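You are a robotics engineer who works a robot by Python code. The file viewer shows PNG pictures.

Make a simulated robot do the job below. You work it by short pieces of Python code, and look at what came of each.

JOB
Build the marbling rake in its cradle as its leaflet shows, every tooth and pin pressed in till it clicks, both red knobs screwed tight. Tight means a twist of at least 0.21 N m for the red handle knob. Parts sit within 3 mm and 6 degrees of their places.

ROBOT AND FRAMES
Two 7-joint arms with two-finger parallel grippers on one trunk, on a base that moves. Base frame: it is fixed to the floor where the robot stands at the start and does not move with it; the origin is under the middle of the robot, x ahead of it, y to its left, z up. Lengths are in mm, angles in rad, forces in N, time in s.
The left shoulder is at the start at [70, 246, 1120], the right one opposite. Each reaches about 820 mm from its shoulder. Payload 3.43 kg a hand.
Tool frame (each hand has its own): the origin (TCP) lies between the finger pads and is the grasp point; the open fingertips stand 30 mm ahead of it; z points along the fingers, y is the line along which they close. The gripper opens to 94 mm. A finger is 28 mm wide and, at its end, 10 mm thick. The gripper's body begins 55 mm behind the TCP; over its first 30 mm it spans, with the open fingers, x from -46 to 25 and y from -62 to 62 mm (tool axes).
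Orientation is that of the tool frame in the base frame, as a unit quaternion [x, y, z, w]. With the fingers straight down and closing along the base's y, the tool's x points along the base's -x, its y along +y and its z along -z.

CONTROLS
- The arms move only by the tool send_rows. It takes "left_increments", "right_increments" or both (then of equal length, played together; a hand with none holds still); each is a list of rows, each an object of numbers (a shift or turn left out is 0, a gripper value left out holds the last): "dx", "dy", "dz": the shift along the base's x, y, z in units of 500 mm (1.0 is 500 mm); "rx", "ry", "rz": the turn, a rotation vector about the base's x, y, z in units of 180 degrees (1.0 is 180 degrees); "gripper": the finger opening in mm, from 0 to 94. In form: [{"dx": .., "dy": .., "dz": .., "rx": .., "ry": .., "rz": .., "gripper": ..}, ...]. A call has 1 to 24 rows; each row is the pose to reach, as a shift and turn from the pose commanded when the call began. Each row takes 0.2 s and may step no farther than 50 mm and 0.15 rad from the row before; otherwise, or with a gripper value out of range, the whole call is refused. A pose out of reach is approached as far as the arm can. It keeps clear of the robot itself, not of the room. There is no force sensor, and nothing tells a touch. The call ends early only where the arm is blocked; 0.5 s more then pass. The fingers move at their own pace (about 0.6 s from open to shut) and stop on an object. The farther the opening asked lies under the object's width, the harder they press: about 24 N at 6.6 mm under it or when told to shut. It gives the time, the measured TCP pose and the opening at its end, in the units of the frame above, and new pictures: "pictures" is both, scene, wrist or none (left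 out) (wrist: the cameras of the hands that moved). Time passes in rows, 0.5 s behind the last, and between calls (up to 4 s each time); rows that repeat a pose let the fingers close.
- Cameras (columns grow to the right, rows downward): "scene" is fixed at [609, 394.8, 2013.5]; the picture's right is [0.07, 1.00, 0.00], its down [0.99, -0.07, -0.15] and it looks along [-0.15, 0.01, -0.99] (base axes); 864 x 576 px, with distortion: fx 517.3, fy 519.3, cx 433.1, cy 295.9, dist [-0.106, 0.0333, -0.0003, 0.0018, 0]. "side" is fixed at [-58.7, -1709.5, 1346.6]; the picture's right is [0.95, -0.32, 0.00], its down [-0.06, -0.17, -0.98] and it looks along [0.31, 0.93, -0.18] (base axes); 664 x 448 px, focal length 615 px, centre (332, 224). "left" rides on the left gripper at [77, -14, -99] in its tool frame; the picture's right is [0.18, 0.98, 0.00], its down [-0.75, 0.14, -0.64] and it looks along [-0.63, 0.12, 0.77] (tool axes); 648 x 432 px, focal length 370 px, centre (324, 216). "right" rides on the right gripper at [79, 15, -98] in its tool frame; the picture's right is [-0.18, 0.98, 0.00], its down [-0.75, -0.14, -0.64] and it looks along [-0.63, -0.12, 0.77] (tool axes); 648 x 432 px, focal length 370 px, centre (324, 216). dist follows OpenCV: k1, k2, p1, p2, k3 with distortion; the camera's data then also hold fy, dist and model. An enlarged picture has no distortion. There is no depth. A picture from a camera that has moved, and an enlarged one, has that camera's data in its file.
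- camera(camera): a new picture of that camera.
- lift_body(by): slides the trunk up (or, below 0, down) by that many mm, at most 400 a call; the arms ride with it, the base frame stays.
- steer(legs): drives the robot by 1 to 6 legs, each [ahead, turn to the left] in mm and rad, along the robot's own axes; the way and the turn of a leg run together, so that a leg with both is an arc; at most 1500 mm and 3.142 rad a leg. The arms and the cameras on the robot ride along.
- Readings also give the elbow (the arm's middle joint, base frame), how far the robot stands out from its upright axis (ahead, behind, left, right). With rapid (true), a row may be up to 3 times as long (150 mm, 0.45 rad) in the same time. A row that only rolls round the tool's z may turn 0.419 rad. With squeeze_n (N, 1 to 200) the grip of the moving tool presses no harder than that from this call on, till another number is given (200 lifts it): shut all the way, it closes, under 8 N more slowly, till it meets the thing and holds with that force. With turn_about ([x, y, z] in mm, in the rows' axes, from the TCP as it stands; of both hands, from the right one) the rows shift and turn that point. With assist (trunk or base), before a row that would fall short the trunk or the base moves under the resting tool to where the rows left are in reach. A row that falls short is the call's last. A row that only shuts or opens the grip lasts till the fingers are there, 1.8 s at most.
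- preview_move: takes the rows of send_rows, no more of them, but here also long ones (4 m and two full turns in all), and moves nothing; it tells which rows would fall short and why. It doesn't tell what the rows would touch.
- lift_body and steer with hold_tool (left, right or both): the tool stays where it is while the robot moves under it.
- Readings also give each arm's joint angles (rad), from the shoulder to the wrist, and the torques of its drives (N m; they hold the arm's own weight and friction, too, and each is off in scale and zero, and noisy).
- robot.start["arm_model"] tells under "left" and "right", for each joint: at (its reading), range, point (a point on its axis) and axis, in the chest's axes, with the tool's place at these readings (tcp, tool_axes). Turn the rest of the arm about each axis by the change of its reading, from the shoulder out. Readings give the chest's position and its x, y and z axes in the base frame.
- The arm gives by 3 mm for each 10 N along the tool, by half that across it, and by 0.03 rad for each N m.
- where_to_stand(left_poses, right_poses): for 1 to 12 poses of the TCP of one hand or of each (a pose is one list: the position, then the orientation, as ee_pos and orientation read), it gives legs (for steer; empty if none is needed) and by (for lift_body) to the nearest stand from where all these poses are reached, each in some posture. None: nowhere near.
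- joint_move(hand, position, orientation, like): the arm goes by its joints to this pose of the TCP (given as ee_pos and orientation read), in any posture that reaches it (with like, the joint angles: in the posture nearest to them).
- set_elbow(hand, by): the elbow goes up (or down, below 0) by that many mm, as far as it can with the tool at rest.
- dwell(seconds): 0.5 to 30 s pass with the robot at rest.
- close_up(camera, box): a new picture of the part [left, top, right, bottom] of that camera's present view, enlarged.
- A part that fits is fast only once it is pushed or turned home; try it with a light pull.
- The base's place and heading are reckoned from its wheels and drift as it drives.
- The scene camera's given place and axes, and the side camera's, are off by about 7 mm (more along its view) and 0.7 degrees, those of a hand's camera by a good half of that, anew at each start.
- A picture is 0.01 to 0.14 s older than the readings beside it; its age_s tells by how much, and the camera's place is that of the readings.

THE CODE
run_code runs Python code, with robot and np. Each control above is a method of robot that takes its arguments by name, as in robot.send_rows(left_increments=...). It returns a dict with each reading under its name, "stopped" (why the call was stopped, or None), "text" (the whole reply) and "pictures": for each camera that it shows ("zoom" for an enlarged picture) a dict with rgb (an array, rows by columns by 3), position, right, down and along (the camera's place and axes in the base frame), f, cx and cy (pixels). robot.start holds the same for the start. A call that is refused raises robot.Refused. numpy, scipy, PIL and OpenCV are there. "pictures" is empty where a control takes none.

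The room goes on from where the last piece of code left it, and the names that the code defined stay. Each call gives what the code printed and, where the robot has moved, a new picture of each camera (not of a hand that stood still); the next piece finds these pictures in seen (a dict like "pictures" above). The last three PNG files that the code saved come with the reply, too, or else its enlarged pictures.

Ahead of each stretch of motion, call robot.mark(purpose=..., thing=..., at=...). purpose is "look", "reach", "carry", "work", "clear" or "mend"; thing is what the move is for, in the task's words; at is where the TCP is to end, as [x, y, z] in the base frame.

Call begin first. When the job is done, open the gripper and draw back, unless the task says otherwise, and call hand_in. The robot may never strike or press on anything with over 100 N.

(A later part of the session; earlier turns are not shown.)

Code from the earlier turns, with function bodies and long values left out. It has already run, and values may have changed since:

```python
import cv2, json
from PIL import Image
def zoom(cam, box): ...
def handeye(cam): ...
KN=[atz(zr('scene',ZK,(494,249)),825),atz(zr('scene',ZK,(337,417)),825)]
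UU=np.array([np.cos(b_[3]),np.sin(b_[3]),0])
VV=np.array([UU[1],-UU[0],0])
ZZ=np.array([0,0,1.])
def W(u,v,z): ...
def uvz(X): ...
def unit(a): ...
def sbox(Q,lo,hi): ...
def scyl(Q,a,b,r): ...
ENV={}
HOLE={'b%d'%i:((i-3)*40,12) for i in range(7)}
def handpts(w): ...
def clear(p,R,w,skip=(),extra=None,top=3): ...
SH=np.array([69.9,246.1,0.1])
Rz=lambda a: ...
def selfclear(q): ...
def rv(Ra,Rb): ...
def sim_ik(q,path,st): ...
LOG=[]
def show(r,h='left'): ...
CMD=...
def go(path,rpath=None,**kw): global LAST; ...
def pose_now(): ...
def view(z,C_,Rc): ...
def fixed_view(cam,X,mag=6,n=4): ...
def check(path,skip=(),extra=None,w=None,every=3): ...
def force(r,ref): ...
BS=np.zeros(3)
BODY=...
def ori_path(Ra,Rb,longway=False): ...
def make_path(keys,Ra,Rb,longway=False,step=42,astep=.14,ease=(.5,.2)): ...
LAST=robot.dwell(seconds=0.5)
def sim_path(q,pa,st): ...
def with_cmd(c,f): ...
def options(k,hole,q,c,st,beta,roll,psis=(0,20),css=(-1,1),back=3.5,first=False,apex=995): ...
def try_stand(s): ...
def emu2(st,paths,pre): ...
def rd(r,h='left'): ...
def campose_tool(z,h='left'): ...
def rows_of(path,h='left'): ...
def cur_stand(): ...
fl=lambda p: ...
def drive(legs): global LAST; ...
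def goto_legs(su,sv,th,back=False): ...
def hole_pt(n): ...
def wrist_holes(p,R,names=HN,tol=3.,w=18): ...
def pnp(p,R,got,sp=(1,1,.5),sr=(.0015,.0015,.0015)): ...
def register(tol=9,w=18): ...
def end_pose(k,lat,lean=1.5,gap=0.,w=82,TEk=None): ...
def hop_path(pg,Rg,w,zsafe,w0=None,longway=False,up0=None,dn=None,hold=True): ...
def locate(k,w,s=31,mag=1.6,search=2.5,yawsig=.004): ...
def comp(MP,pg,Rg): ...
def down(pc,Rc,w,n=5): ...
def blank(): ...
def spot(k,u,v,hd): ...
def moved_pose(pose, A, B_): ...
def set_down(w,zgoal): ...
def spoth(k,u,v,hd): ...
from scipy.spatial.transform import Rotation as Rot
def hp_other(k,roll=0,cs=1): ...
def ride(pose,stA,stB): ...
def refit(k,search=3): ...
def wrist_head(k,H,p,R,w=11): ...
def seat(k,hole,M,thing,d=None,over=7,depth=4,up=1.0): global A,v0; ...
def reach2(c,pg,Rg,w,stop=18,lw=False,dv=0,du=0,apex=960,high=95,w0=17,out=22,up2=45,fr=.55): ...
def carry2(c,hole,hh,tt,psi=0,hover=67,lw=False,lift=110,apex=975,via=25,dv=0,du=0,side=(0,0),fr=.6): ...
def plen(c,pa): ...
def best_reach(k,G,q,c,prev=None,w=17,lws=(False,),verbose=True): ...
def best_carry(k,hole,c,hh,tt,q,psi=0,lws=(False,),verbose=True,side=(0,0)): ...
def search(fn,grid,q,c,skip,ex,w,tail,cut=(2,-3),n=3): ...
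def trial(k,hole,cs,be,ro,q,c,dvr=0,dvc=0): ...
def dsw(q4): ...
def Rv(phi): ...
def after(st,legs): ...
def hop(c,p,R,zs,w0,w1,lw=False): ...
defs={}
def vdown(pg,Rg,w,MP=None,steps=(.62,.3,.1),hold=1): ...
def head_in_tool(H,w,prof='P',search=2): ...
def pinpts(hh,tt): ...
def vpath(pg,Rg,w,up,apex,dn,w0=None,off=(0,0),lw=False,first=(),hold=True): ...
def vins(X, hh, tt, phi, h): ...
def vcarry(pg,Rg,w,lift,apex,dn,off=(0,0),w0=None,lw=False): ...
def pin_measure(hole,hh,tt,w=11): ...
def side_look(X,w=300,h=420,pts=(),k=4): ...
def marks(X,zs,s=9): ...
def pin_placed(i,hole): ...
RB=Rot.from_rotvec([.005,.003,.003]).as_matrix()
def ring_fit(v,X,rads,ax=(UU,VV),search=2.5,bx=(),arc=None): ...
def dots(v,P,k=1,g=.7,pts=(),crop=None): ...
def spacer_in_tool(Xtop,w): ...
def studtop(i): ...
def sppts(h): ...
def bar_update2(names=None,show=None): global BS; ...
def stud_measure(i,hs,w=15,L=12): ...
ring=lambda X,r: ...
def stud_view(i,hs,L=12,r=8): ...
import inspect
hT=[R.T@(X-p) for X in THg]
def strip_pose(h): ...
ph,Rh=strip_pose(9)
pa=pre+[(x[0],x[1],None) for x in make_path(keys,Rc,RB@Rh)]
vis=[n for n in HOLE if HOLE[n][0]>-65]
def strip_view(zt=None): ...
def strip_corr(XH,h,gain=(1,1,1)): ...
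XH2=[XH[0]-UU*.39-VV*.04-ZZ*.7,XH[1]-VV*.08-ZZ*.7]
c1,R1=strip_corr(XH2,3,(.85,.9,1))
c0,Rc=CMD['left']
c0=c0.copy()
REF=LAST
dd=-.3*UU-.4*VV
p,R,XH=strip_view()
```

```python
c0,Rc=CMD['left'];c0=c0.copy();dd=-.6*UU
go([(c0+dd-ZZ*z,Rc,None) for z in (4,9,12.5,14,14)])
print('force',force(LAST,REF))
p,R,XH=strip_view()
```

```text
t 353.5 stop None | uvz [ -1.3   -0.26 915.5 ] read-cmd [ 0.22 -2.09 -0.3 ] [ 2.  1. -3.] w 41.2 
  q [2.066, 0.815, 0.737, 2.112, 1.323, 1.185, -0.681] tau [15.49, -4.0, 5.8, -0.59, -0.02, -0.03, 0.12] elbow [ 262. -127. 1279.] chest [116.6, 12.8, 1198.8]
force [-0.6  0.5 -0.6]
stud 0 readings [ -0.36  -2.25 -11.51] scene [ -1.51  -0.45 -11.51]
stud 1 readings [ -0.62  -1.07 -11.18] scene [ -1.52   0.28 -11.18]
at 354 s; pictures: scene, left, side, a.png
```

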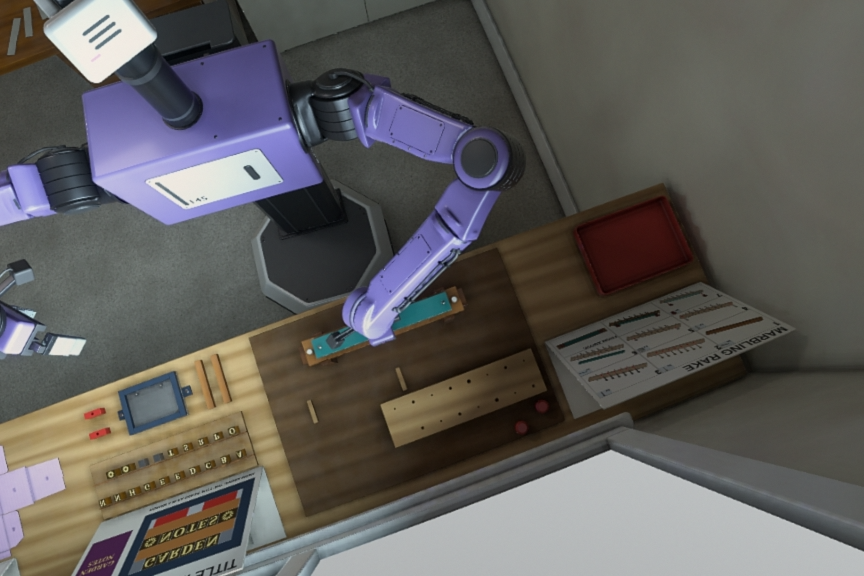

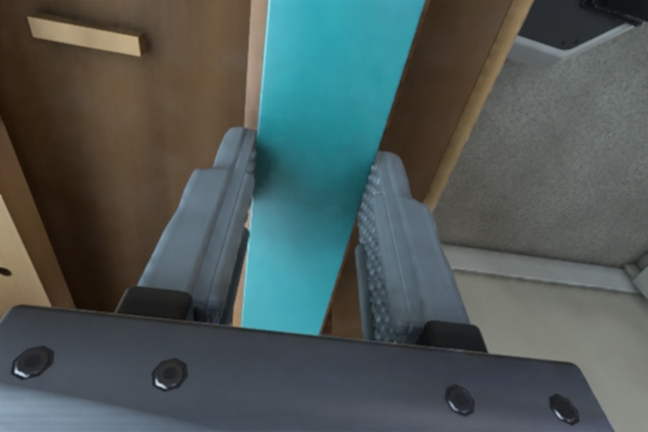

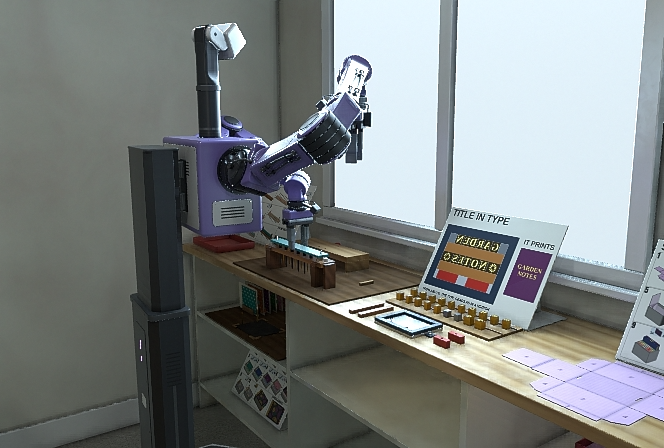

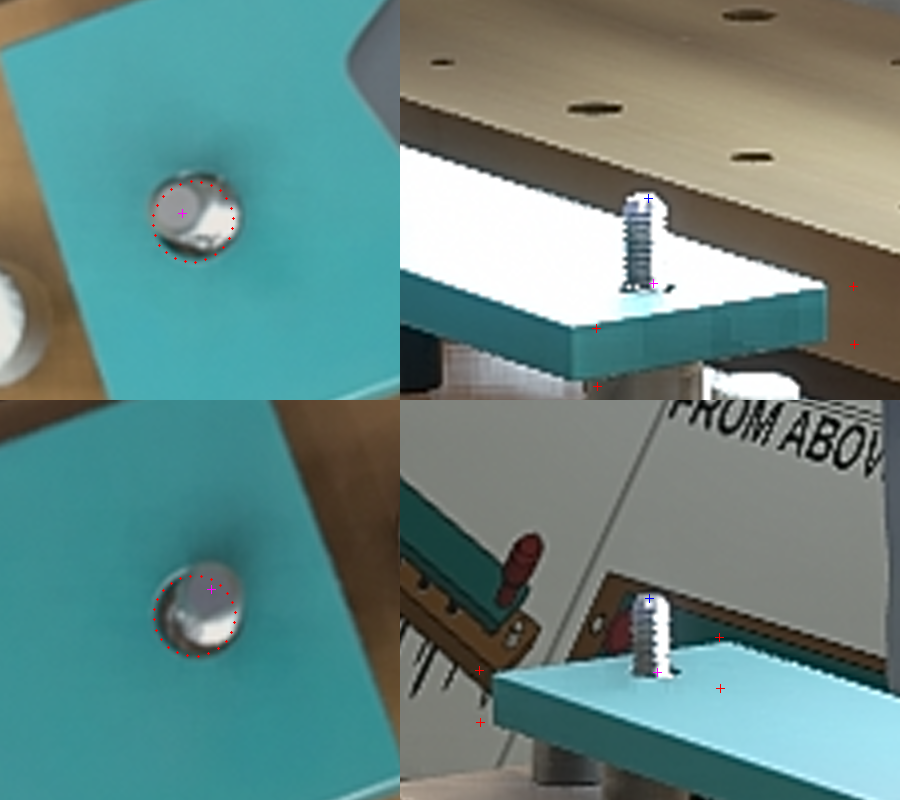

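```python
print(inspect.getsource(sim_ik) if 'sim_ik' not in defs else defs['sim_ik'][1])
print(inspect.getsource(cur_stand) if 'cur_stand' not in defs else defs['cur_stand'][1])
print(SH,[uvz(k) for k in KN])
st=cur_stand();print(uvz(st[0]))
for a in (-.3,-.35,-.4,-.45,-.52,-.6):
    s2=after(st,[[0,a]]);sh=s2[0]+s2[1]@SH;o=[]
    for h in (0,-60,-120,-180):
        d=[np.linalg.norm(np.array([X[0],X[1],z+190])-(sh+ZZ*h)) for X,z in ((KN[0],833),(KN[1],833),(studtop(0),937),(studtop(1),937),(studtop(0),965))]
        o.append(np.round(d).astype(int).tolist())
    print(a,uvz(sh).round(),o)
```

```text
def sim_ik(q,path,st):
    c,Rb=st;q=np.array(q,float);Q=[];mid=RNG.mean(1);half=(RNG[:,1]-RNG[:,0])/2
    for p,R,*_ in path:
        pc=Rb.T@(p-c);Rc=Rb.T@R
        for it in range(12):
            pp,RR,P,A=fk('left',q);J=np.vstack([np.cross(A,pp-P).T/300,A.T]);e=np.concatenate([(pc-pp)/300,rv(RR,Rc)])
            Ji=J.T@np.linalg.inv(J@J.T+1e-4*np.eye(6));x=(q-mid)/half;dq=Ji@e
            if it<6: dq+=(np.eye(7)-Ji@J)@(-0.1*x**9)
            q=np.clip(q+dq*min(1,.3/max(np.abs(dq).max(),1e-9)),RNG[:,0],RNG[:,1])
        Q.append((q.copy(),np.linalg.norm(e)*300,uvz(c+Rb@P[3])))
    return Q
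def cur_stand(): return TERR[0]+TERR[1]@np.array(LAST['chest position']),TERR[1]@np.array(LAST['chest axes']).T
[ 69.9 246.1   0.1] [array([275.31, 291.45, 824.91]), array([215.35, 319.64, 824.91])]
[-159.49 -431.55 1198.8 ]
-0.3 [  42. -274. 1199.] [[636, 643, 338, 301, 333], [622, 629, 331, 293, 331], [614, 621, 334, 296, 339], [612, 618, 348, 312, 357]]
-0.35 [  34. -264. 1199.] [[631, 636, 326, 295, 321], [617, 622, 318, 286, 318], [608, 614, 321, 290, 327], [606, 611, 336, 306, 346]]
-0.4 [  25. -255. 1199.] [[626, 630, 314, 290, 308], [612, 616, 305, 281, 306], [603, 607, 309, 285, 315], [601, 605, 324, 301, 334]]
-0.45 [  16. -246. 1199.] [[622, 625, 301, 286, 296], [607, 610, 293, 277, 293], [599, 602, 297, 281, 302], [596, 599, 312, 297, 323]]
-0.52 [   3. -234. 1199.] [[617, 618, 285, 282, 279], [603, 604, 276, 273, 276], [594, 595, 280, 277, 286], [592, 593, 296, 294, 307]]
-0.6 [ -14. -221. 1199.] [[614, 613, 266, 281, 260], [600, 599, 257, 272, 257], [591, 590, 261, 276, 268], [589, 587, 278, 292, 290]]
at 354 s; pictures: none, as the robot has not moved
```

```python
ENV['teal']=lambda Q:sbox(Q,[-157,-21,883],[157,21,891]) if False else ENV_teal(Q)
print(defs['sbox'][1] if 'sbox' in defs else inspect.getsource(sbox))
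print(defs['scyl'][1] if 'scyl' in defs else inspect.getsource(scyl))
print(list(ENV))
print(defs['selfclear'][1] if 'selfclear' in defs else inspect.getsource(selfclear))
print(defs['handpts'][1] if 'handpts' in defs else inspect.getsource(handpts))
```

```text
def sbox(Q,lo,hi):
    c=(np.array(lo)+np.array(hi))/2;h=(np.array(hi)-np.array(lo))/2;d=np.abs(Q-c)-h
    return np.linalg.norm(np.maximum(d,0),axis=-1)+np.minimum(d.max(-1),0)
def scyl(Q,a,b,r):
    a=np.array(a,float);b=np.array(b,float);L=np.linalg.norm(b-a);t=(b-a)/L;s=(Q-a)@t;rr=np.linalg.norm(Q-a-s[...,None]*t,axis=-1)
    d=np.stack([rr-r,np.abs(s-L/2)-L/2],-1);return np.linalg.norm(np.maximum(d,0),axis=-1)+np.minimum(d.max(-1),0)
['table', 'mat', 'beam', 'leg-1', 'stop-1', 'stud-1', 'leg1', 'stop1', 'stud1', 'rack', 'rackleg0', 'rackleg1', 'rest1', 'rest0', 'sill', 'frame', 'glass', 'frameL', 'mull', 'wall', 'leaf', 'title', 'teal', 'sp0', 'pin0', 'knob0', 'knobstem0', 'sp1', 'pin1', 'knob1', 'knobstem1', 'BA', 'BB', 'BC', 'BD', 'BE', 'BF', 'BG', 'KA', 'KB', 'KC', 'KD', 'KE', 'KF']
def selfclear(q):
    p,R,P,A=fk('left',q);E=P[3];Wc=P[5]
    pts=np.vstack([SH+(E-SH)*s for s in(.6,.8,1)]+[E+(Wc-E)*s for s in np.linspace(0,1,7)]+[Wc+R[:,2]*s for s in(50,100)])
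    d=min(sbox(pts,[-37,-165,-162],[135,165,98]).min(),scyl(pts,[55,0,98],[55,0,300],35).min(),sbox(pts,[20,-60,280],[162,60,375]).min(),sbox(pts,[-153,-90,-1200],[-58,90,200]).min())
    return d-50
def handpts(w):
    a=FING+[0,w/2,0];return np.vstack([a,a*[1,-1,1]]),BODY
at 354 s; pictures: none, as the robot has not moved
```

```python
ENV['teal']=lambda Q:sbox(Q,[-157,-21,883],[157,21,891])
KW=[W(*k) for k in KN] if abs(KN[0][0]-275)<1 else KN
print([uvz(k) for k in KW], KN[0])
for i in (0,1):
    for ph in (-135,-120,-105,-90,-75,-60,-45,60,75,90,105,120):
        pg=KW[i].copy();pg[2]=834
        print(i,ph,clear(pg,Rv(ph),44,skip=('knob%d'%i,'knobstem%d'%i,'mat','table'),top=3))
```

```text
[array([275.31, 291.45, 824.91]), array([215.35, 319.64, 824.91])] [685.51 636.19 824.91]
0 -135 [(-3.4, 'rack'), (-1.1, 'rackleg1'), (12.0, 'knob1')]
0 -120 [(3.4, 'rack'), (3.5, 'rackleg1'), (12.3, 'leaf')]
0 -105 [(10.0, 'leaf'), (11.3, 'rack'), (11.3, 'rackleg1')]
0 -90 [(10.0, 'leaf'), (12.3, 'knob1'), (17.4, 'rack')]
0 -75 [(8.3, 'rack'), (9.7, 'leaf'), (16.6, 'knob1')]
0 -60 [(0.8, 'rack'), (10.7, 'leaf'), (18.7, 'rackleg1')]
0 -45 [(-4.6, 'rack'), (9.5, 'leaf'), (12.0, 'rackleg1')]
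0 60 [(-8.4, 'frame'), (-4.8, 'frameL'), (-3.3, 'leaf')]
0 75 [(-17.4, 'frame'), (-5.3, 'glass'), (2.2, 'frameL')]
0 90 [(-20.8, 'frame'), (-11.8, 'glass'), (10.2, 'wall')]
0 105 [(-22.6, 'frame'), (-12.5, 'glass'), (8.3, 'rack')]
0 120 [(-20.0, 'frame'), (-8.4, 'glass'), (0.8, 'rack')]
1 -135 [(-11.0, 'sill'), (0.2, 'frame'), (8.1, 'glass')]
1 -120 [(-7.3, 'sill'), (2.5, 'frame'), (7.5, 'glass')]
1 -105 [(1.3, 'sill'), (1.8, 'frame'), (7.8, 'glass')]
1 -90 [(4.4, 'frame'), (7.5, 'glass'), (12.0, 'sill')]
1 -75 [(1.3, 'sill'), (1.8, 'frame'), (7.7, 'glass')]
1 -60 [(-7.3, 'sill'), (2.5, 'frame'), (7.9, 'glass')]
1 -45 [(-11.0, 'sill'), (0.2, 'frame'), (10.5, 'glass')]
1 60 [(-24.9, 'frame'), (-17.3, 'glass'), (-7.3, 'sill')]
1 75 [(-22.7, 'frame'), (-17.2, 'glass'), (-11.5, 'wall')]
1 90 [(-22.6, 'frame'), (-18.0, 'wall'), (-17.1, 'glass')]
1 105 [(-21.9, 'frame'), (-18.7, 'wall'), (-17.4, 'glass')]
1 120 [(-24.0, 'frame'), (-17.4, 'glass'), (-14.6, 'wall')]
at 354 s; pictures: none, as the robot has not moved
```

```python
a=zoom('scene',[495,385,565,445]);b=zoom('scene',[540,275,800,415])
A=np.clip((np.asarray(a['rgb'],float)/255)**.6*255,0,255).astype(np.uint8);B_=np.clip((np.asarray(b['rgb'],float)/255)**.7*255,0,255).astype(np.uint8)
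Image.fromarray(cv2.resize(A,None,fx=1.5,fy=1.5,interpolation=cv2.INTER_CUBIC)).save('a.png');Image.fromarray(cv2.resize(B_[::-1,::-1],None,fx=1.6,fy=1.6,interpolation=cv2.INTER_CUBIC)).save('b.png')
```

```text
at 354 s; pictures: a.png, b.png
```

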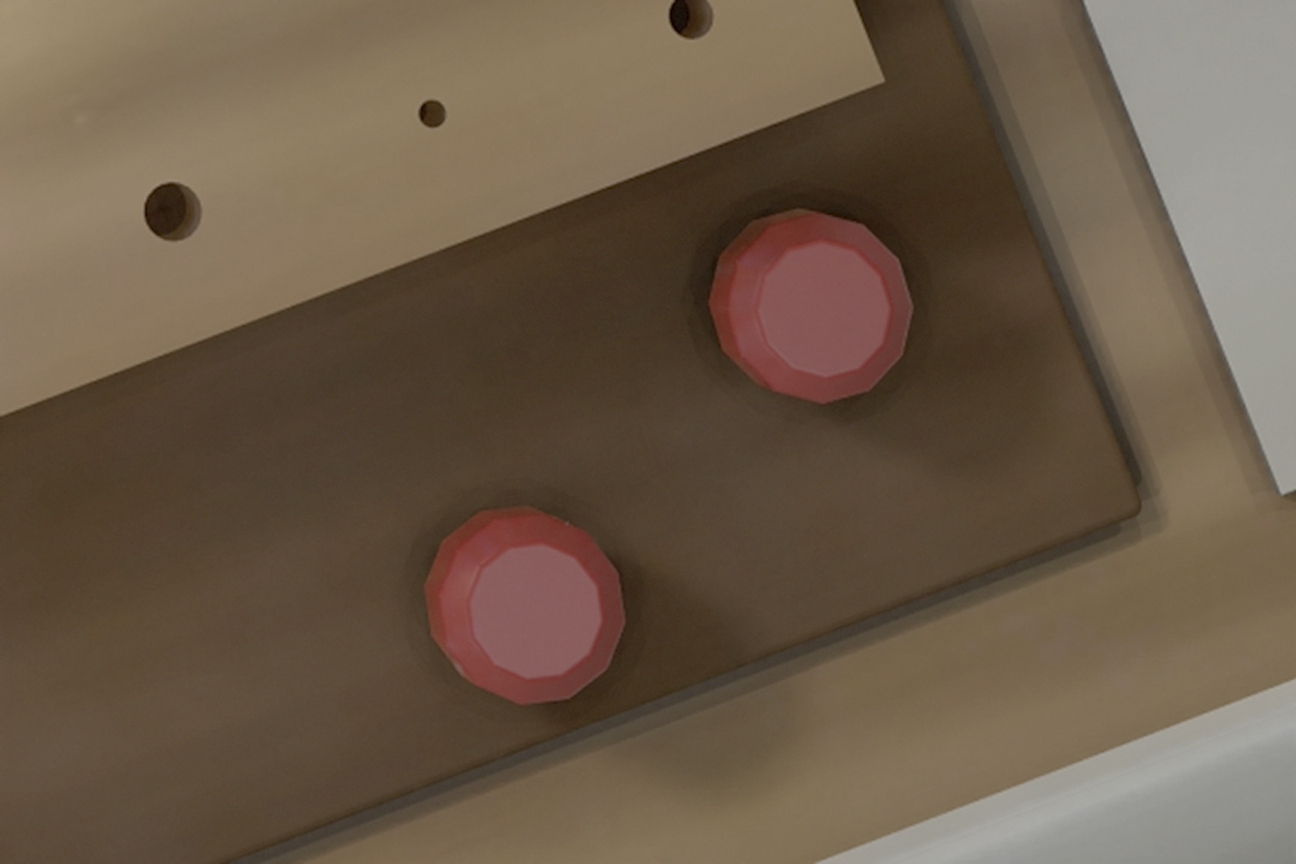

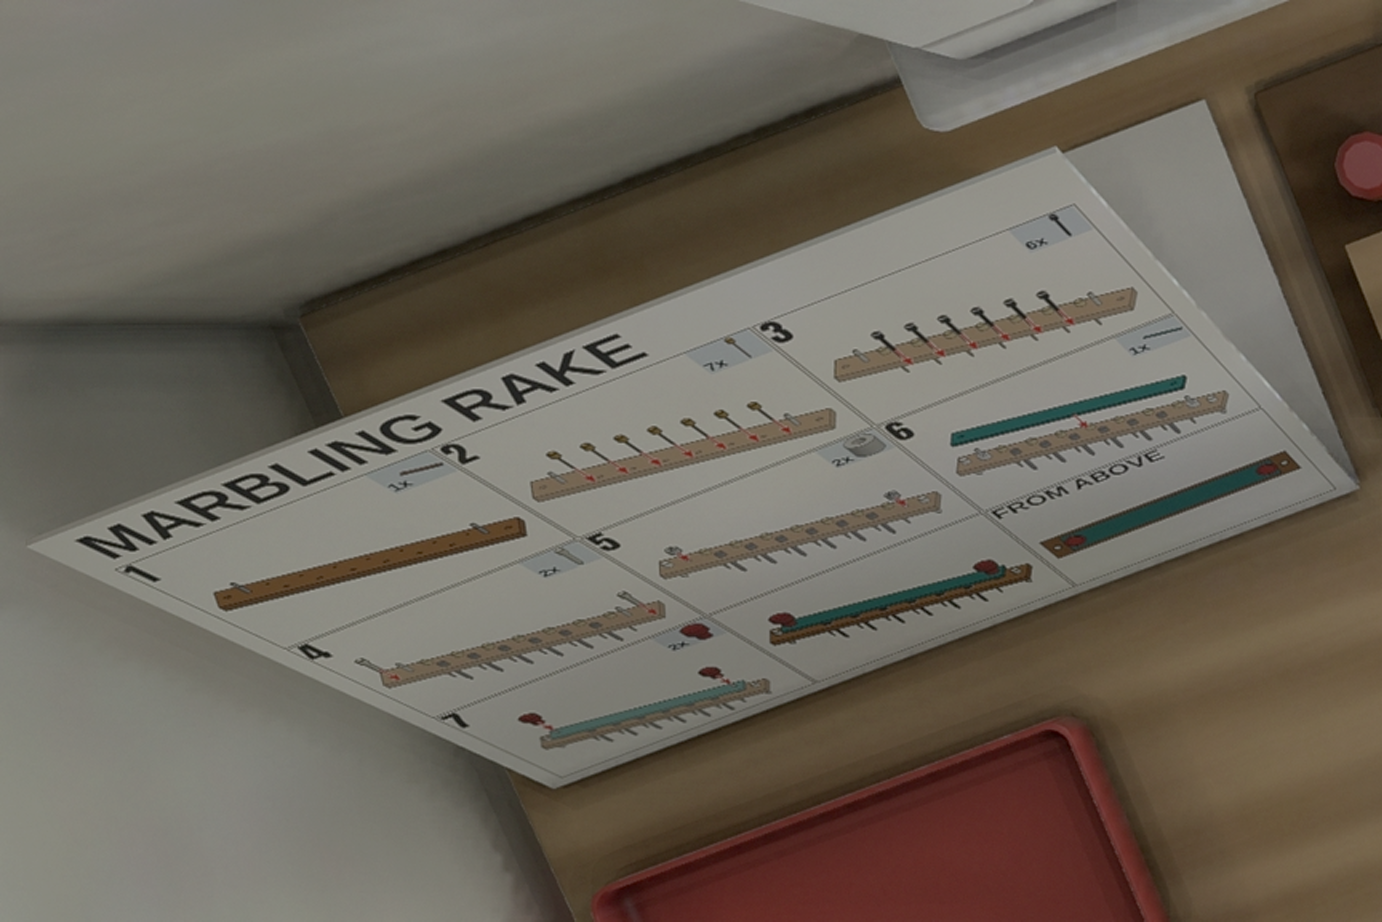

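```python
def probe(n,us,vs,zs):
    G=np.stack(np.meshgrid(us,vs,zs,indexing='ij'),-1).reshape(-1,3);d=ENV[n](G);I=G[d<=0.5]
    print(n,I.min(0) if len(I) else None,I.max(0) if len(I) else None)
for n in ('sill','frame','glass','frameL','mull','wall','leaf','rack','rackleg1'):
    probe(n,np.arange(-300,900,6.),np.arange(100,520,3.),np.arange(780,1400,6.))
for z0 in range(-260,-40,15):
    m=(BODY[:,2]>=z0)&(BODY[:,2]<z0+15)
    if m.any(): print(z0,BODY[m].min(0)[:2].round(),BODY[m].max(0)[:2].round())
for z in (800,850,900,950,1000,1050,1100):
    G=np.stack(np.meshgrid(np.arange(300,800,3.),np.arange(0,500,3.),[z],indexing='ij'),-1).reshape(-1,3);I=G[ENV['leaf'](G)<=1.5]
    if len(I): print(z,I[I[:,0].argmin()],I[I[:,0].argmax()])
```

```text
sill [-300.  358.  870.] [426. 418. 900.]
frame [-300.  370.  900.] [390. 418. 948.]
glass [-300.  385.  900.] [ 390.  418. 1398.]
frameL [336. 370. 900.] [ 390.  418. 1398.]
mull [-300.  376.  900.] [-270.  418. 1398.]
wall [-300.  409.  780.] [ 894.  499. 1398.]
leaf [348. 163. 786.] [ 756.  349. 1044.]
rack [-60. 160. 828.] [294. 259. 840.]
rackleg1 [282. 160. 792.] [294. 259. 822.]
-245 [-28. -31.] [22.  5.]
-230 [-45. -47.] [48. 45.]
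-215 [-53. -53.] [52. 55.]
-200 [-58. -51.] [56. 57.]
-185 [-52. -56.] [51. 58.]
-170 [-55. -53.] [53. 54.]
-155 [-45. -47.] [47. 39.]
-140 [-36. -36.] [92. 36.]
-125 [-46. -36.] [105.  36.]
-110 [-46. -46.] [104.  46.]
-95 [-46. -46.] [99. 46.]
-80 [-46. -46.] [25. 46.]
-65 [-25. -46.] [25. 46.]
800 [342. 171. 800.] [759. 171. 800.]
850 [342. 198. 850.] [759. 198. 850.]
900 [342. 228. 900.] [759. 228. 900.]
950 [342. 258. 950.] [759. 258. 950.]
1000 [ 342.  285. 1000.] [ 759.  285. 1000.]
at 354 s; pictures: none, as the robot has not moved
```

```python
st=cur_stand();c0,Rc=CMD['left'];q0=np.array(LAST['left_joint angles'])
def lin(p0,R0,p1,R1,n=12,ang=None):
    if ang is None: r=rv(R0,R1)
    else: r=-ZZ*np.radians(ang)
    return [(p0+(p1-p0)*s,Rot.from_rotvec(r*s).as_matrix()@R0,44) for s in np.linspace(0,1,n+1)[1:]]
pv=W(200,190,1000)
q1,err,mg,sc,ez=sim_path(q0,lin(c0,Rc,pv,Rv(235)),st);print('via',q1.round(2),err,mg.round(2))
for a,h in ((-.42,-100),(-.45,-60),(-.5,0)):
    q=q1
    for s in np.linspace(0,1,6)[1:]:
        s2=after(st,[[0,a*s]]);s2=(s2[0]+ZZ*h*s,s2[1]);q,err,mg,sc,ez=sim_path(q,[(pv,Rv(235),44)]*2,s2)
    print('stand',a,h,q.round(2),round(err,1),round(sc),round(ez))
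    for i in (0,1):
        pg=KW[i].copy();pg[2]=834
        qk,err,mg,sc,ez=sim_path(q,lin(pv,Rv(235),pg,Rv(270)),s2);print('  knob',i,qk.round(2),round(err,1),mg.round(2),round(sc),round(ez))
        for j in (0,1):
            S=studtop(j)+ZZ*47
            qs,err,mg,sc,ez=sim_path(qk,lin(pg,Rv(270),pg+ZZ*120,Rv(270),4)+lin(pg+ZZ*120,Rv(270),S,None,24,-270),s2);print('     stud',j,'phi 0',qs.round(2),round(err,1),mg.round(2),round(sc),sim_ik(qs,[(S,Rv(0))],s2)[0][2].round())
```

```text
via [ 2.07  0.82  0.71  1.23  1.63  1.49 -2.69] 4.388102799692865e-13 [0.8  1.23 1.85 0.44 1.23 1.37 0.31]
stand -0.42 -100 [ 1.99  1.72  1.46  1.57  0.59  2.4  -3.  ] 42.9 205 1080
  knob 0 [ 1.51  1.33  1.34  0.74  1.29  1.63 -3.  ] 218.1 [1.13 0.85 0.73 0.71 1.57 0.57 0.  ] 199 1086
     stud 0 phi 0 [2.2  1.19 1.07 2.33 1.23 1.78 2.6 ] 250.6 [0.09 0.84 1.35 0.18 1.62 0.61 0.  ] 188 [ 191.  -24. 1164.]
     stud 1 phi 0 [ 2.97  0.05 -0.96  2.41  2.86  0.79  0.91] 250.6 [0.   0.45 1.35 0.11 0.   0.92 0.  ] 81 [  24. -173. 1379.]
  knob 1 [ 1.71  1.16  0.95  0.7   1.54  1.55 -3.  ] 188.5 [1.11 0.87 0.94 0.66 1.32 0.57 0.  ] 191 1095
     stud 0 phi 0 [2.16 1.19 1.11 2.33 1.22 1.8  2.6 ] 218.0 [0.26 0.99 1.46 0.18 1.37 0.77 0.  ] 186 [ 192.  -23. 1159.]
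     stud 1 phi 0 [2.02 2.3  1.45 2.41 0.53 2.53 1.19] 218.0 [0.12 0.26 1.11 0.1  1.37 0.32 0.  ] 176 [ 303. -273. 1028.]
stand -0.45 -60 [ 2.05  1.81  1.34  1.62  0.64  2.28 -3.  ] 18.2 203 1103
  knob 0 [ 1.37  1.33  1.35  0.7   1.42  1.52 -3.  ] 215.1 [1.03 0.77 0.93 0.66 1.44 0.69 0.  ] 200 1113
     stud 0 phi 0 [2.2  1.23 0.93 2.37 1.17 1.67 2.67] 238.8 [0.57 0.77 1.28 0.14 1.52 0.74 0.  ] 187 [ 188.  -17. 1193.]
     stud 1 phi 0 [2.07 2.43 1.32 2.43 0.44 2.45 1.18] 238.8 [0.68 0.14 1.25 0.08 1.52 0.41 0.  ] 162 [ 288. -287. 1044.]
  knob 1 [ 1.55  1.18  1.04  0.66  1.59  1.47 -3.  ] 187.3 [1.01 0.78 1.15 0.62 1.27 0.69 0.  ] 193 1121
     stud 0 phi 0 [2.17 1.23 0.96 2.37 1.16 1.69 2.67] 201.3 [0.38 0.89 1.57 0.14 1.35 0.83 0.  ] 188 [ 189.  -17. 1190.]
     stud 1 phi 0 [2.08 2.43 1.31 2.43 0.42 2.47 1.17] 201.3 [0.31 0.13 1.26 0.08 1.35 0.39 0.  ] 162 [ 287. -286. 1042.]
stand -0.5 0 [ 2.11  1.95  1.19  1.65  0.66  2.12 -2.95] 0.0 198 1137
  knob 0 [ 1.2   1.27  1.24  0.53  1.76  1.35 -3.  ] 232.5 [0.93 0.65 1.3  0.5  1.1  0.85 0.  ] 198 1148
     stud 0 phi 0 [1.91 1.33 1.01 2.39 0.97 1.62 2.72] 221.7 [0.99 0.72 1.28 0.12 1.25 1.06 0.  ] 186 [ 185.   -7. 1213.]
     stud 1 phi 0 [1.88 2.53 1.23 2.42 0.61 2.03 1.4 ] 221.7 [1.06 0.03 1.25 0.1  1.25 0.83 0.  ] 149 [ 281. -306. 1132.]
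  knob 1 [ 1.28  1.14  1.14  0.5   1.77  1.36 -3.  ] 204.5 [0.92 0.66 1.38 0.46 1.09 0.85 0.  ] 192 1146
     stud 0 phi 0 [2.11 1.29 0.8  2.39 1.03 1.55 2.76] 189.1 [0.7  0.79 1.42 0.12 1.23 1.02 0.  ] 187 [ 181.   -6. 1230.]
     stud 1 phi 0 [2.   2.57 1.18 2.42 0.47 2.17 1.28] 189.1 [0.82 0.   1.38 0.1  1.23 0.65 0.  ] 143 [ 273. -307. 1106.]
at 354 s; pictures: none, as the robot has not moved
```

```python
pv=W(190,200,1010)
q1,err,mg,sc,ez=sim_path(q0,lin(c0,Rc,pv,None,30,-230),st);print('via',q1.round(2),err,mg.round(2))
Rvia=Rv(-50)
for a,h in ((-.36,-140),(-.39,-120),(-.42,-100),(-.42,-160),(-.39,-200)):
    q=q1
    for s in np.linspace(0,1,6)[1:]:
        s2=after(st,[[0,a*s]]);s2=(s2[0]+ZZ*h*s,s2[1]);q,err,mg,sc,ez=sim_path(q,[(pv,Rvia,44)]*2,s2)
    print('stand',a,h,q.round(2),round(err,1),round(sc),round(ez))
    for i,j,ph in ((0,1,-90),(1,0,-10)):
        pg=KW[i].copy();pg[2]=834
        qk,err,mg,sc,ez=sim_path(q,lin(pv,Rvia,pg,Rv(-90)),s2);print('  knob',i,qk.round(2),round(err,1),mg.round(2),round(sc),round(ez))
        S=studtop(j)+ZZ*47
        qs,err,mg,sc,ez=sim_path(qk,lin(pg,Rv(-90),pg+ZZ*120,Rv(-90),4)+lin(pg+ZZ*120,Rv(-90),S,None,24,ph+90+1e-3)+[(S-ZZ*12,Rv(ph),44)],s2);print('     stud',j,'phi',ph,qs.round(2),round(err,1),mg.round(2),round(sc),sim_ik(qs,[(S,Rv(ph))],s2)[0][2].round())
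```

```text
via [1.96 0.83 0.9  1.18 1.48 1.62 2.26] 6.076645286435912e-13 [0.89 1.23 1.66 0.42 1.38 1.25 0.74]
stand -0.36 -140 [2.67 1.5  0.81 1.45 0.63 2.47 1.85] 0.0 203 1087
  knob 0 [1.82 1.2  0.95 0.72 1.42 1.67 2.54] 0.0 [0.38 1.06 1.62 0.68 1.44 0.46 0.47] 192 1074
     stud 1 phi -90 [2.02 2.14 1.5  2.37 0.58 2.58 2.79] 0.0 [0.51 0.42 1.01 0.14 1.51 0.25 0.21] 187 [ 318. -253. 1006.]
  knob 1 [1.74 1.06 1.02 0.64 1.44 1.68 2.61] 0.0 [0.39 1.08 1.55 0.61 1.42 0.49 0.39] 183 1071
     stud 0 phi -10 [2.05 1.1  1.3  2.26 1.23 1.9  2.71] 0.0 [0.65 1.14 1.27 0.25 1.47 0.75 0.29] 176 [ 192.  -28. 1127.]
stand -0.39 -120 [2.6  1.6  0.91 1.49 0.51 2.52 1.81] 0.0 205 1081
  knob 0 [1.83 1.25 0.87 0.73 1.49 1.6  2.56] 0.0 [0.43 0.97 1.63 0.7  1.37 0.44 0.45] 195 1082
     stud 1 phi -90 [2.05 2.24 1.44 2.39 0.53 2.55 2.77] 0.0 [0.5  0.33 1.07 0.12 1.46 0.27 0.23] 179 [ 310. -261. 1010.]
  knob 1 [1.74 1.11 0.96 0.68 1.51 1.61 2.63] 0.0 [0.43 0.98 1.61 0.64 1.35 0.46 0.37] 187 1085
     stud 0 phi -10 [2.05 1.16 1.24 2.3  1.2  1.85 2.74] 0.0 [0.63 1.07 1.32 0.21 1.42 0.76 0.26] 182 [ 192.  -24. 1138.]
stand -0.42 -100 [2.51 1.69 1.01 1.53 0.45 2.53 1.8 ] 0.0 205 1080
  knob 0 [1.85 1.28 0.77 0.74 1.59 1.52 2.57] 0.0 [0.49 0.88 1.56 0.71 1.27 0.43 0.43] 198 1083
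     stud 1 phi -90 [2.07 2.33 1.39 2.41 0.47 2.53 2.74] 0.0 [0.45 0.24 1.13 0.1  1.38 0.3  0.26] 169 [ 300. -269. 1016.]
  knob 1 [1.74 1.15 0.87 0.7  1.6  1.53 2.65] 0.0 [0.48 0.89 1.58 0.66 1.26 0.45 0.35] 190 1085
     stud 0 phi -10 [2.07 1.21 1.16 2.34 1.17 1.8  2.78] 0.0 [0.58 0.99 1.41 0.18 1.34 0.77 0.22] 180 [ 192.  -21. 1152.]
stand -0.42 -160 [2.61 1.59 1.02 1.45 0.22 2.83 1.53] 0.0 205 1047
  knob 0 [1.96 1.34 0.94 0.79 1.27 1.75 2.52] 0.0 [0.42 0.97 1.52 0.76 1.59 0.17 0.48] 200 1044
     stud 1 phi -90 [1.86 2.23 1.71 2.37 0.69 2.56 2.77] 0.0 [0.47 0.34 0.8  0.14 1.68 0.22 0.23] 179 [ 311. -258. 1006.]
  knob 1 [1.84 1.21 1.03 0.75 1.32 1.74 2.61] 0.0 [0.41 0.98 1.54 0.71 1.54 0.2  0.39] 192 1048
     stud 0 phi -10 [2.13 1.2  1.29 2.29 1.23 1.98 2.68] 0.0 [0.58 1.03 1.27 0.22 1.61 0.56 0.32] 180 [ 190.  -23. 1106.]
stand -0.39 -200 [2.87 1.43 0.71 1.35 0.43 2.74 1.6 ] 0.0 201 1051
  knob 0 [1.98 1.28 1.02 0.76 1.17 1.87 2.46] 0.0 [0.21 1.1  1.55 0.72 1.69 0.18 0.54] 196 1027
     stud 1 phi -90 [1.7  2.13 1.93 2.31 0.8  2.58 2.79] 0.0 [0.37 0.44 0.57 0.21 1.76 0.03 0.21] 186 [ 318. -249.  999.]
  knob 1 [1.88 1.14 1.09 0.7  1.22 1.86 2.55] 0.0 [0.23 1.13 1.48 0.67 1.65 0.21 0.45] 188 1029
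     stud 0 phi -10 [2.2  1.12 1.33 2.22 1.29 2.06 2.61] 0.0 [0.52 1.15 1.23 0.3  1.56 0.49 0.39] 175 [ 187.  -30. 1087.]
at 354 s; pictures: none, as the robot has not moved
```

```python
c0,Rc=CMD['left'];c0=c0.copy()
pv=W(228,190,940);Rvia=RB@Rv(-88)
pre=[(c0+ZZ*8,Rc,52),(c0+ZZ*24,Rc,52)]
a=pre[-1][0]
keys=[(a,0,0,52),(c0+ZZ*50+VV*6,.04,.04,52),(W(110,100,978),.5,.5,48),(pv+ZZ*8-UU*12-VV*10,.93,.93,44),(pv,1,1,44)]
pa=pre+make_path(keys,Rc,Rvia,True);pa.append(pa[-1])
s=check(pa)
s2=after(cur_stand(),[[0,-.45]]);q=sim_ik(LAST['left_joint angles'],pa,cur_stand())[-1][0]
for f in np.linspace(0,1,6)[1:]:
    s2=after(cur_stand(),[[0,-.45*f]]);q,err,mg,sc,ez=sim_path(q,[(pv,Rvia,44)]*2,s2);print(q.round(2),round(err,1),round(ez))
q,err,mg,sc,ez=sim_path(q,[(pv,Rvia,44)]*2,(s2[0]-ZZ*70,s2[1]));print(q.round(2),round(err,1),round(ez))
```

```text
39 rows; clear: teal:5 teal:12 teal:24 teal:33 teal:39 teal:43 teal:45 teal:46 teal:48 teal:49 teal:50 teal:51 teal:54 teal:59 teal:62 teal:62 teal:64 teal:65 teal:66 teal:68 teal:70 teal:73 teal:77 teal:81 teal:86 teal:90 rack:89 rack:87 rack:85 rack:83 rack:81 rack:78 rack:76 rack:74 rack:71 rack:69 rack:67 rack:67 rack:67
  sim err 0.0 min margin [0.8  1.23 1.58 0.38 1.41 1.37 0.08] end [1.79 0.92 0.99 1.16 1.43 1.49 2.92] [ 276.6  -127.88 1225.37]
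   every row is in reach
[1.84 1.1  0.98 1.27 1.35 1.51 2.95] 0.0 1223
[1.88 1.29 0.98 1.37 1.25 1.55 2.95] 0.0 1215
[1.94 1.48 0.98 1.44 1.14 1.62 2.93] 0.0 1201
[2.02 1.68 0.98 1.5  1.01 1.71 2.88] 0.0 1181
[2.1  1.87 1.01 1.55 0.84 1.83 2.79] 0.0 1154
[2.08 1.87 1.21 1.57 0.7  2.1  2.65] 0.0 1092
at 354 s; pictures: scene, side
```

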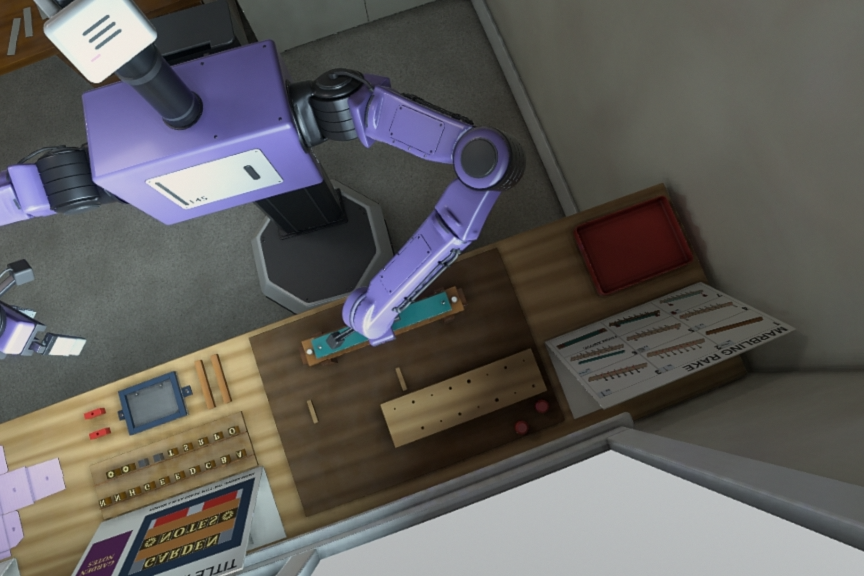

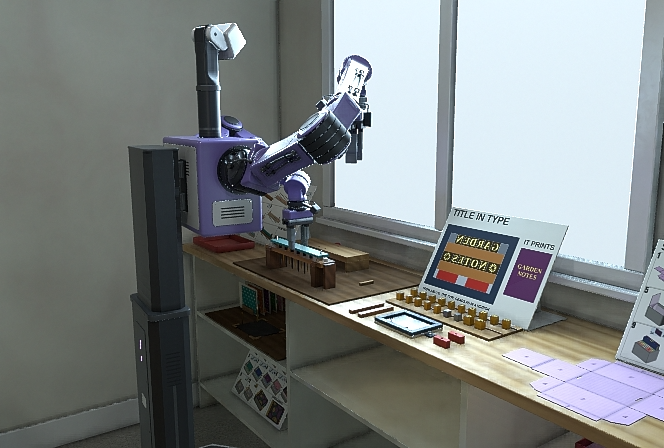

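```python
Rvia=RB@Rv(-66)
pa=pre+make_path(keys,Rc,Rvia,True);pa.append(pa[-1])
s=check(pa);assert 'every row' in s
robot.mark(purpose='clear',thing='teal strip',at=fl(c0+ZZ*24))
go([(c0,Rc,52)]);go(pa[:2]) if False else None
robot.mark(purpose='reach',thing='red knob',at=fl(pv))
go(pa)
ims=[]
for i in (0,1):
    S=studtop(i);vd=fixed_view('side',S);ims.append(dots(vd,None,5,.85,[(S,(0,0,255))]+marks(S,(-12.5,-20.5,-32.5),8),(S-ZZ*14,640,560)))
Image.fromarray(np.hstack(ims)).save('a.png')
```

```text
36 rows; clear: teal:5 teal:12 teal:24 teal:34 teal:40 teal:43 teal:46 teal:47 teal:48 teal:50 teal:51 teal:53 teal:57 teal:63 teal:65 teal:66 teal:68 teal:70 teal:71 teal:74 teal:77 teal:80 teal:84 teal:89 rack:89 rack:86 rack:84 rack:82 rack:80 rack:77 rack:74 rack:72 rack:69 rack:67 rack:67 rack:67
  sim err 0.0 min margin [0.8  1.23 1.65 0.38 1.37 1.4  0.46] end [1.83 0.9  0.91 1.16 1.49 1.46 2.54] [ 273.82 -126.25 1231.95]
   every row is in reach
t 354.1 stop None | uvz [ -0.62   0.26 914.4 ] read-cmd [ 0.52 -1.29 -1.4 ] [-2.  2. -3.] w 52.2 
  q [2.063, 0.815, 0.737, 2.11, 1.323, 1.182, -0.679] tau [15.06, -3.4, 5.73, -0.68, -0.04, 0.04, 0.09] elbow [ 262. -127. 1279.] chest [116.9, 12.8, 1198.8]
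t 362.0 stop None | uvz [229.39 188.63 939.7 ] read-cmd [-1.71  0.94 -0.3 ] [-3. -1. -2.] w 44.1 
  q [1.868, 0.887, 0.84, 1.166, 1.548, 1.428, 2.539] tau [19.22, -4.94, 5.7, -2.12, 0.08, 0.02, 0.09] elbow [ 273. -130. 1240.] chest [116.8, 12.9, 1198.8]
at 362 s; pictures: scene, left, side, a.png
```

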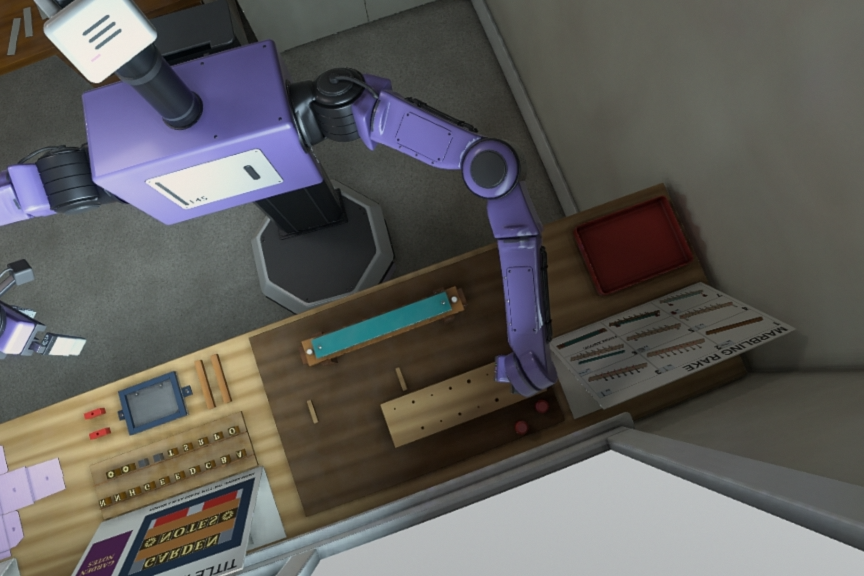

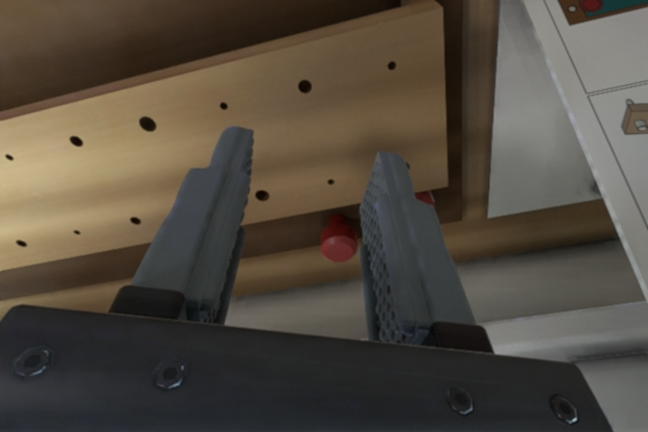

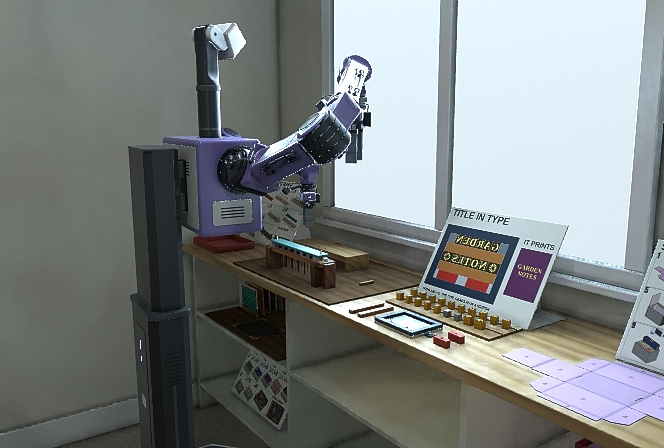

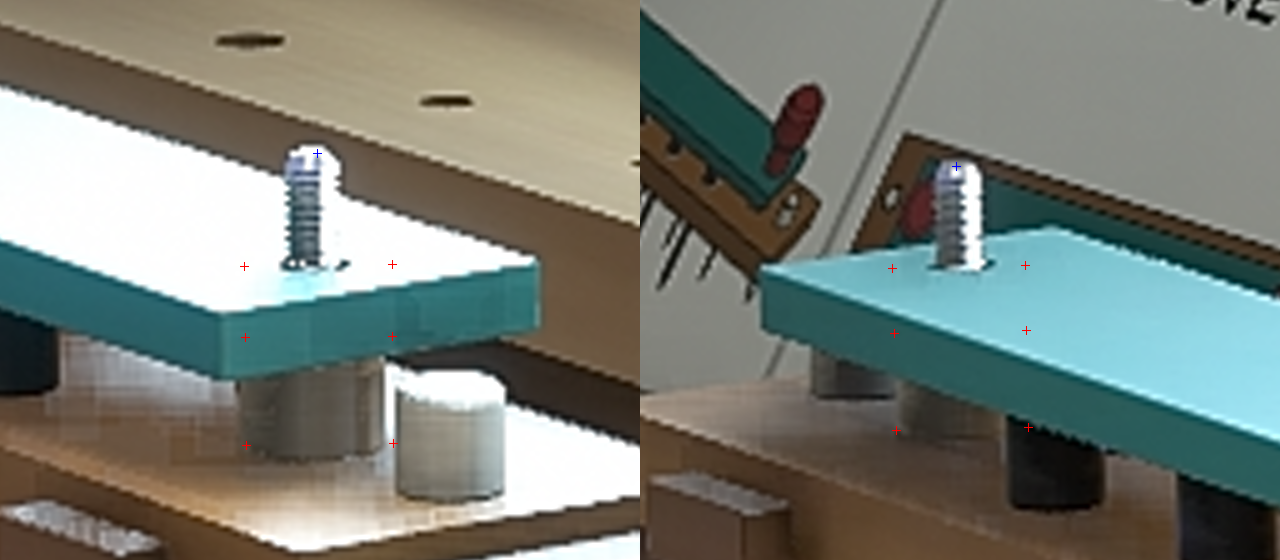

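```python
pA,RA=pose_now();gotA=wrist_holes(pA,RA,tol=9,w=44);PA,QA=pnp(pA,RA,gotA,(10,10,.6),(.0015,.0015,.02));print('before',len(gotA),PA-pA,rv(RA,QA)*1000)
zA=view(zoom('left',[0,0,648,432]),*[(pA+RA@handeye('left')[0]),RA@handeye('left')[1]])
def held(fn,**kw):
    global LAST
    def flat():
        c,Rb=cur_stand();return c.copy(),Rz(np.arctan2(Rb[1,0],Rb[0,0]))
    c,Rb=flat();rel=(Rb.T@(CMD['right'][0]-c),Rb.T@CMD['right'][1])
    LAST=fn(hold_tool='left',**kw);LOG.append(LAST);c,Rb=flat();CMD['right']=[c+Rb@rel[0],Rb@rel[1]]
    print(LAST['stopped'],LAST['robot x, y, heading']);show(LAST)
robot.mark(purpose='reach',thing='red knob',at=fl(KW[0]+ZZ*10))
held(robot.steer,legs=[[0,-.45]])
```

```text
pnp ['ra3', 'ra5', 'ra6', 'ra7', 'rb0', 'rb1', 'rb2', 'rb5'] shift [ 0.73 -1.23 -0.74] rot mrad [-0.4 -0.4 -4.8] rms 0.19
before 8 [ 0.73 -1.23 -0.74] [-0.39 -0.44 -4.8 ]
None [112.5, 10.0, -0.247]
t 366.6 stop None | uvz [224.25 191.78 938.5 ] read-cmd [ 2.78 -3.08 -1.5 ] [ -5.  -3. -16.] w 44.1 
  q [2.227, 1.909, 0.932, 1.548, 0.761, 1.887, 2.358] tau [4.99, -13.38, 7.37, 1.46, -0.05, 0.02, 0.06] elbow [ 279. -142. 1139.] chest [116.8, 12.9, 1198.8]
at 367 s; pictures: scene, right, left, side, 2340_zoom.png, 2341_zoom.png, 2342_zoom.png
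```

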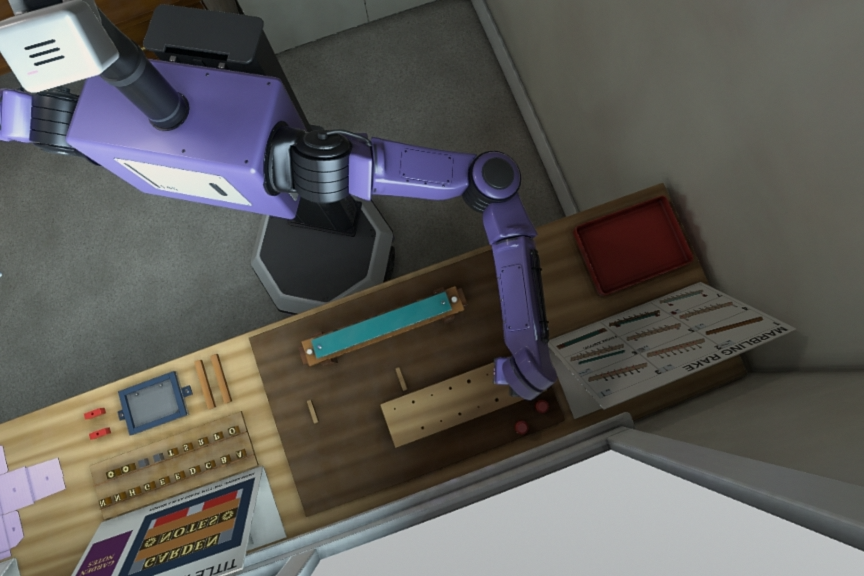

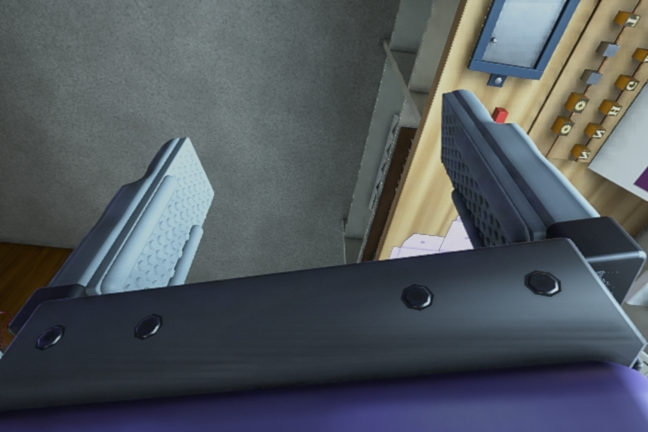

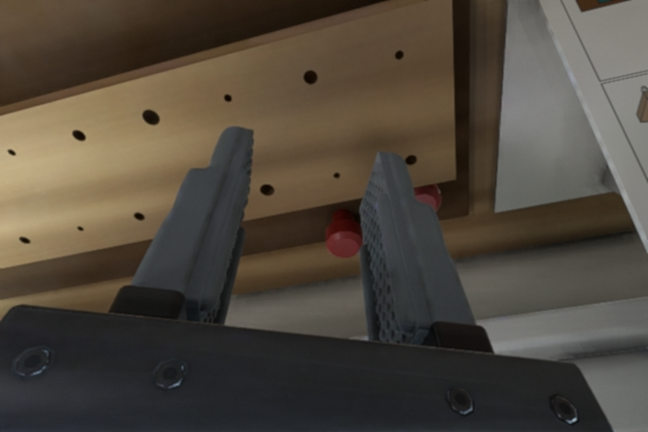

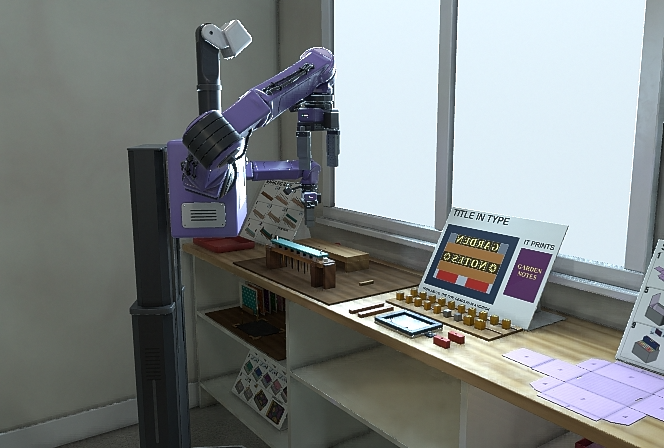

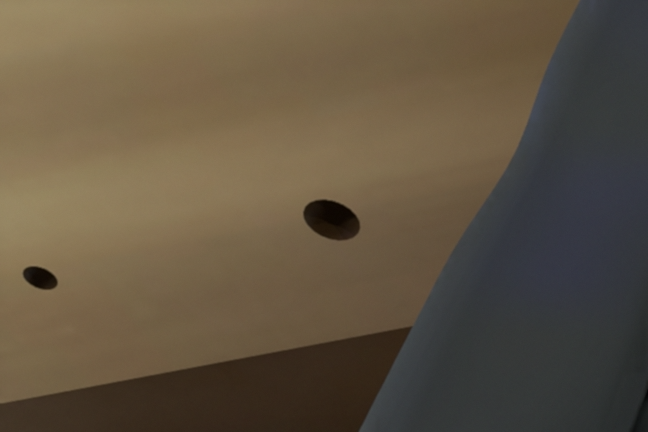

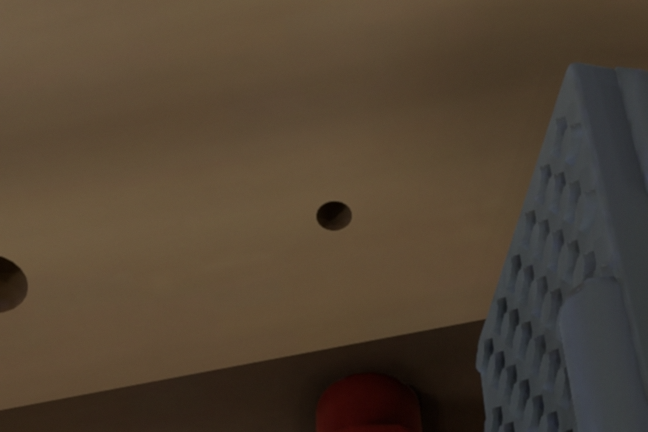

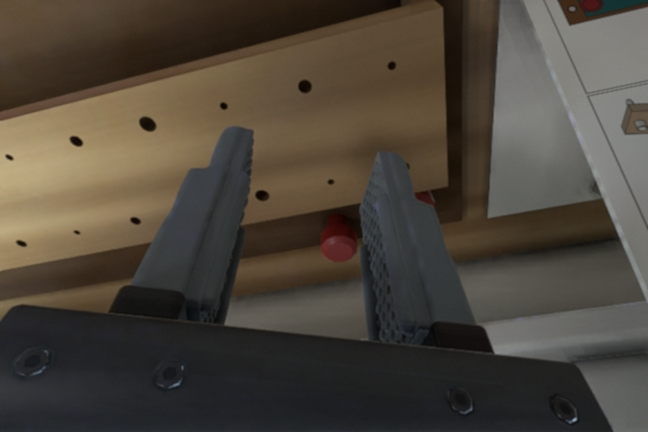

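```python
print(LAST['chest axes'])
p,R=pose_now();CMD['left']=[p.copy(),R.copy()]
register(tol=9,w=44)
p,R=pose_now();print(uvz(p))
st=cur_stand();sh=st[0]+st[1]@SH
for i in (0,1):
    pg=KW[i].copy();pg[2]=836;print(np.linalg.norm(pg+ZZ*190-sh),np.linalg.norm(pg+ZZ*190-sh+ZZ*70))
    print(robot.preview_move(left_increments=rows_of([(pg+ZZ*60,Rv(-90),44),(pg,Rv(-90),44)]))['text'][:500])
zB=view(zoom('left',[0,0,648,432]),p+R@handeye('left')[0],R@handeye('left')[1])
L=[W(342,171+(z-800)*.57,z) for z in range(790,1040,10)]+[W(u,357,z) for u in range(100,420,12) for z in (870,900)]+[W(u,370,948) for u in range(100,420,12)]+[W(u,409,785) for u in range(100,420,12)]
Image.fromarray(np.vstack([dots(zz,np.array(L),1.7,.6) for zz in (zA,zB)])).save('a.png')
```

```text
[[0.9686, -0.2486, 0.0], [0.2486, 0.9686, -0.0002], [0.0001, 0.0002, 1.0]]
pnp ['ra2', 'ra3', 'ra5', 'ra6', 'ra7', 'rb0', 'rb1', 'rb2', 'rb5'] shift [ 0.82  0.51 -0.02] rot mrad [ 0.7 -0.2  0.9] rms 0.16
shoulder [  14.63 -242.86 1198.85] base [-159.74 -430.07 1198.8 ]
[224.39 192.81 938.77]
619.1248599589826 603.3377851744658
every row is in reach
621.753111473329 606.0345059703827
every row is in reach
at 367 s; pictures: scene, side, a.png
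```

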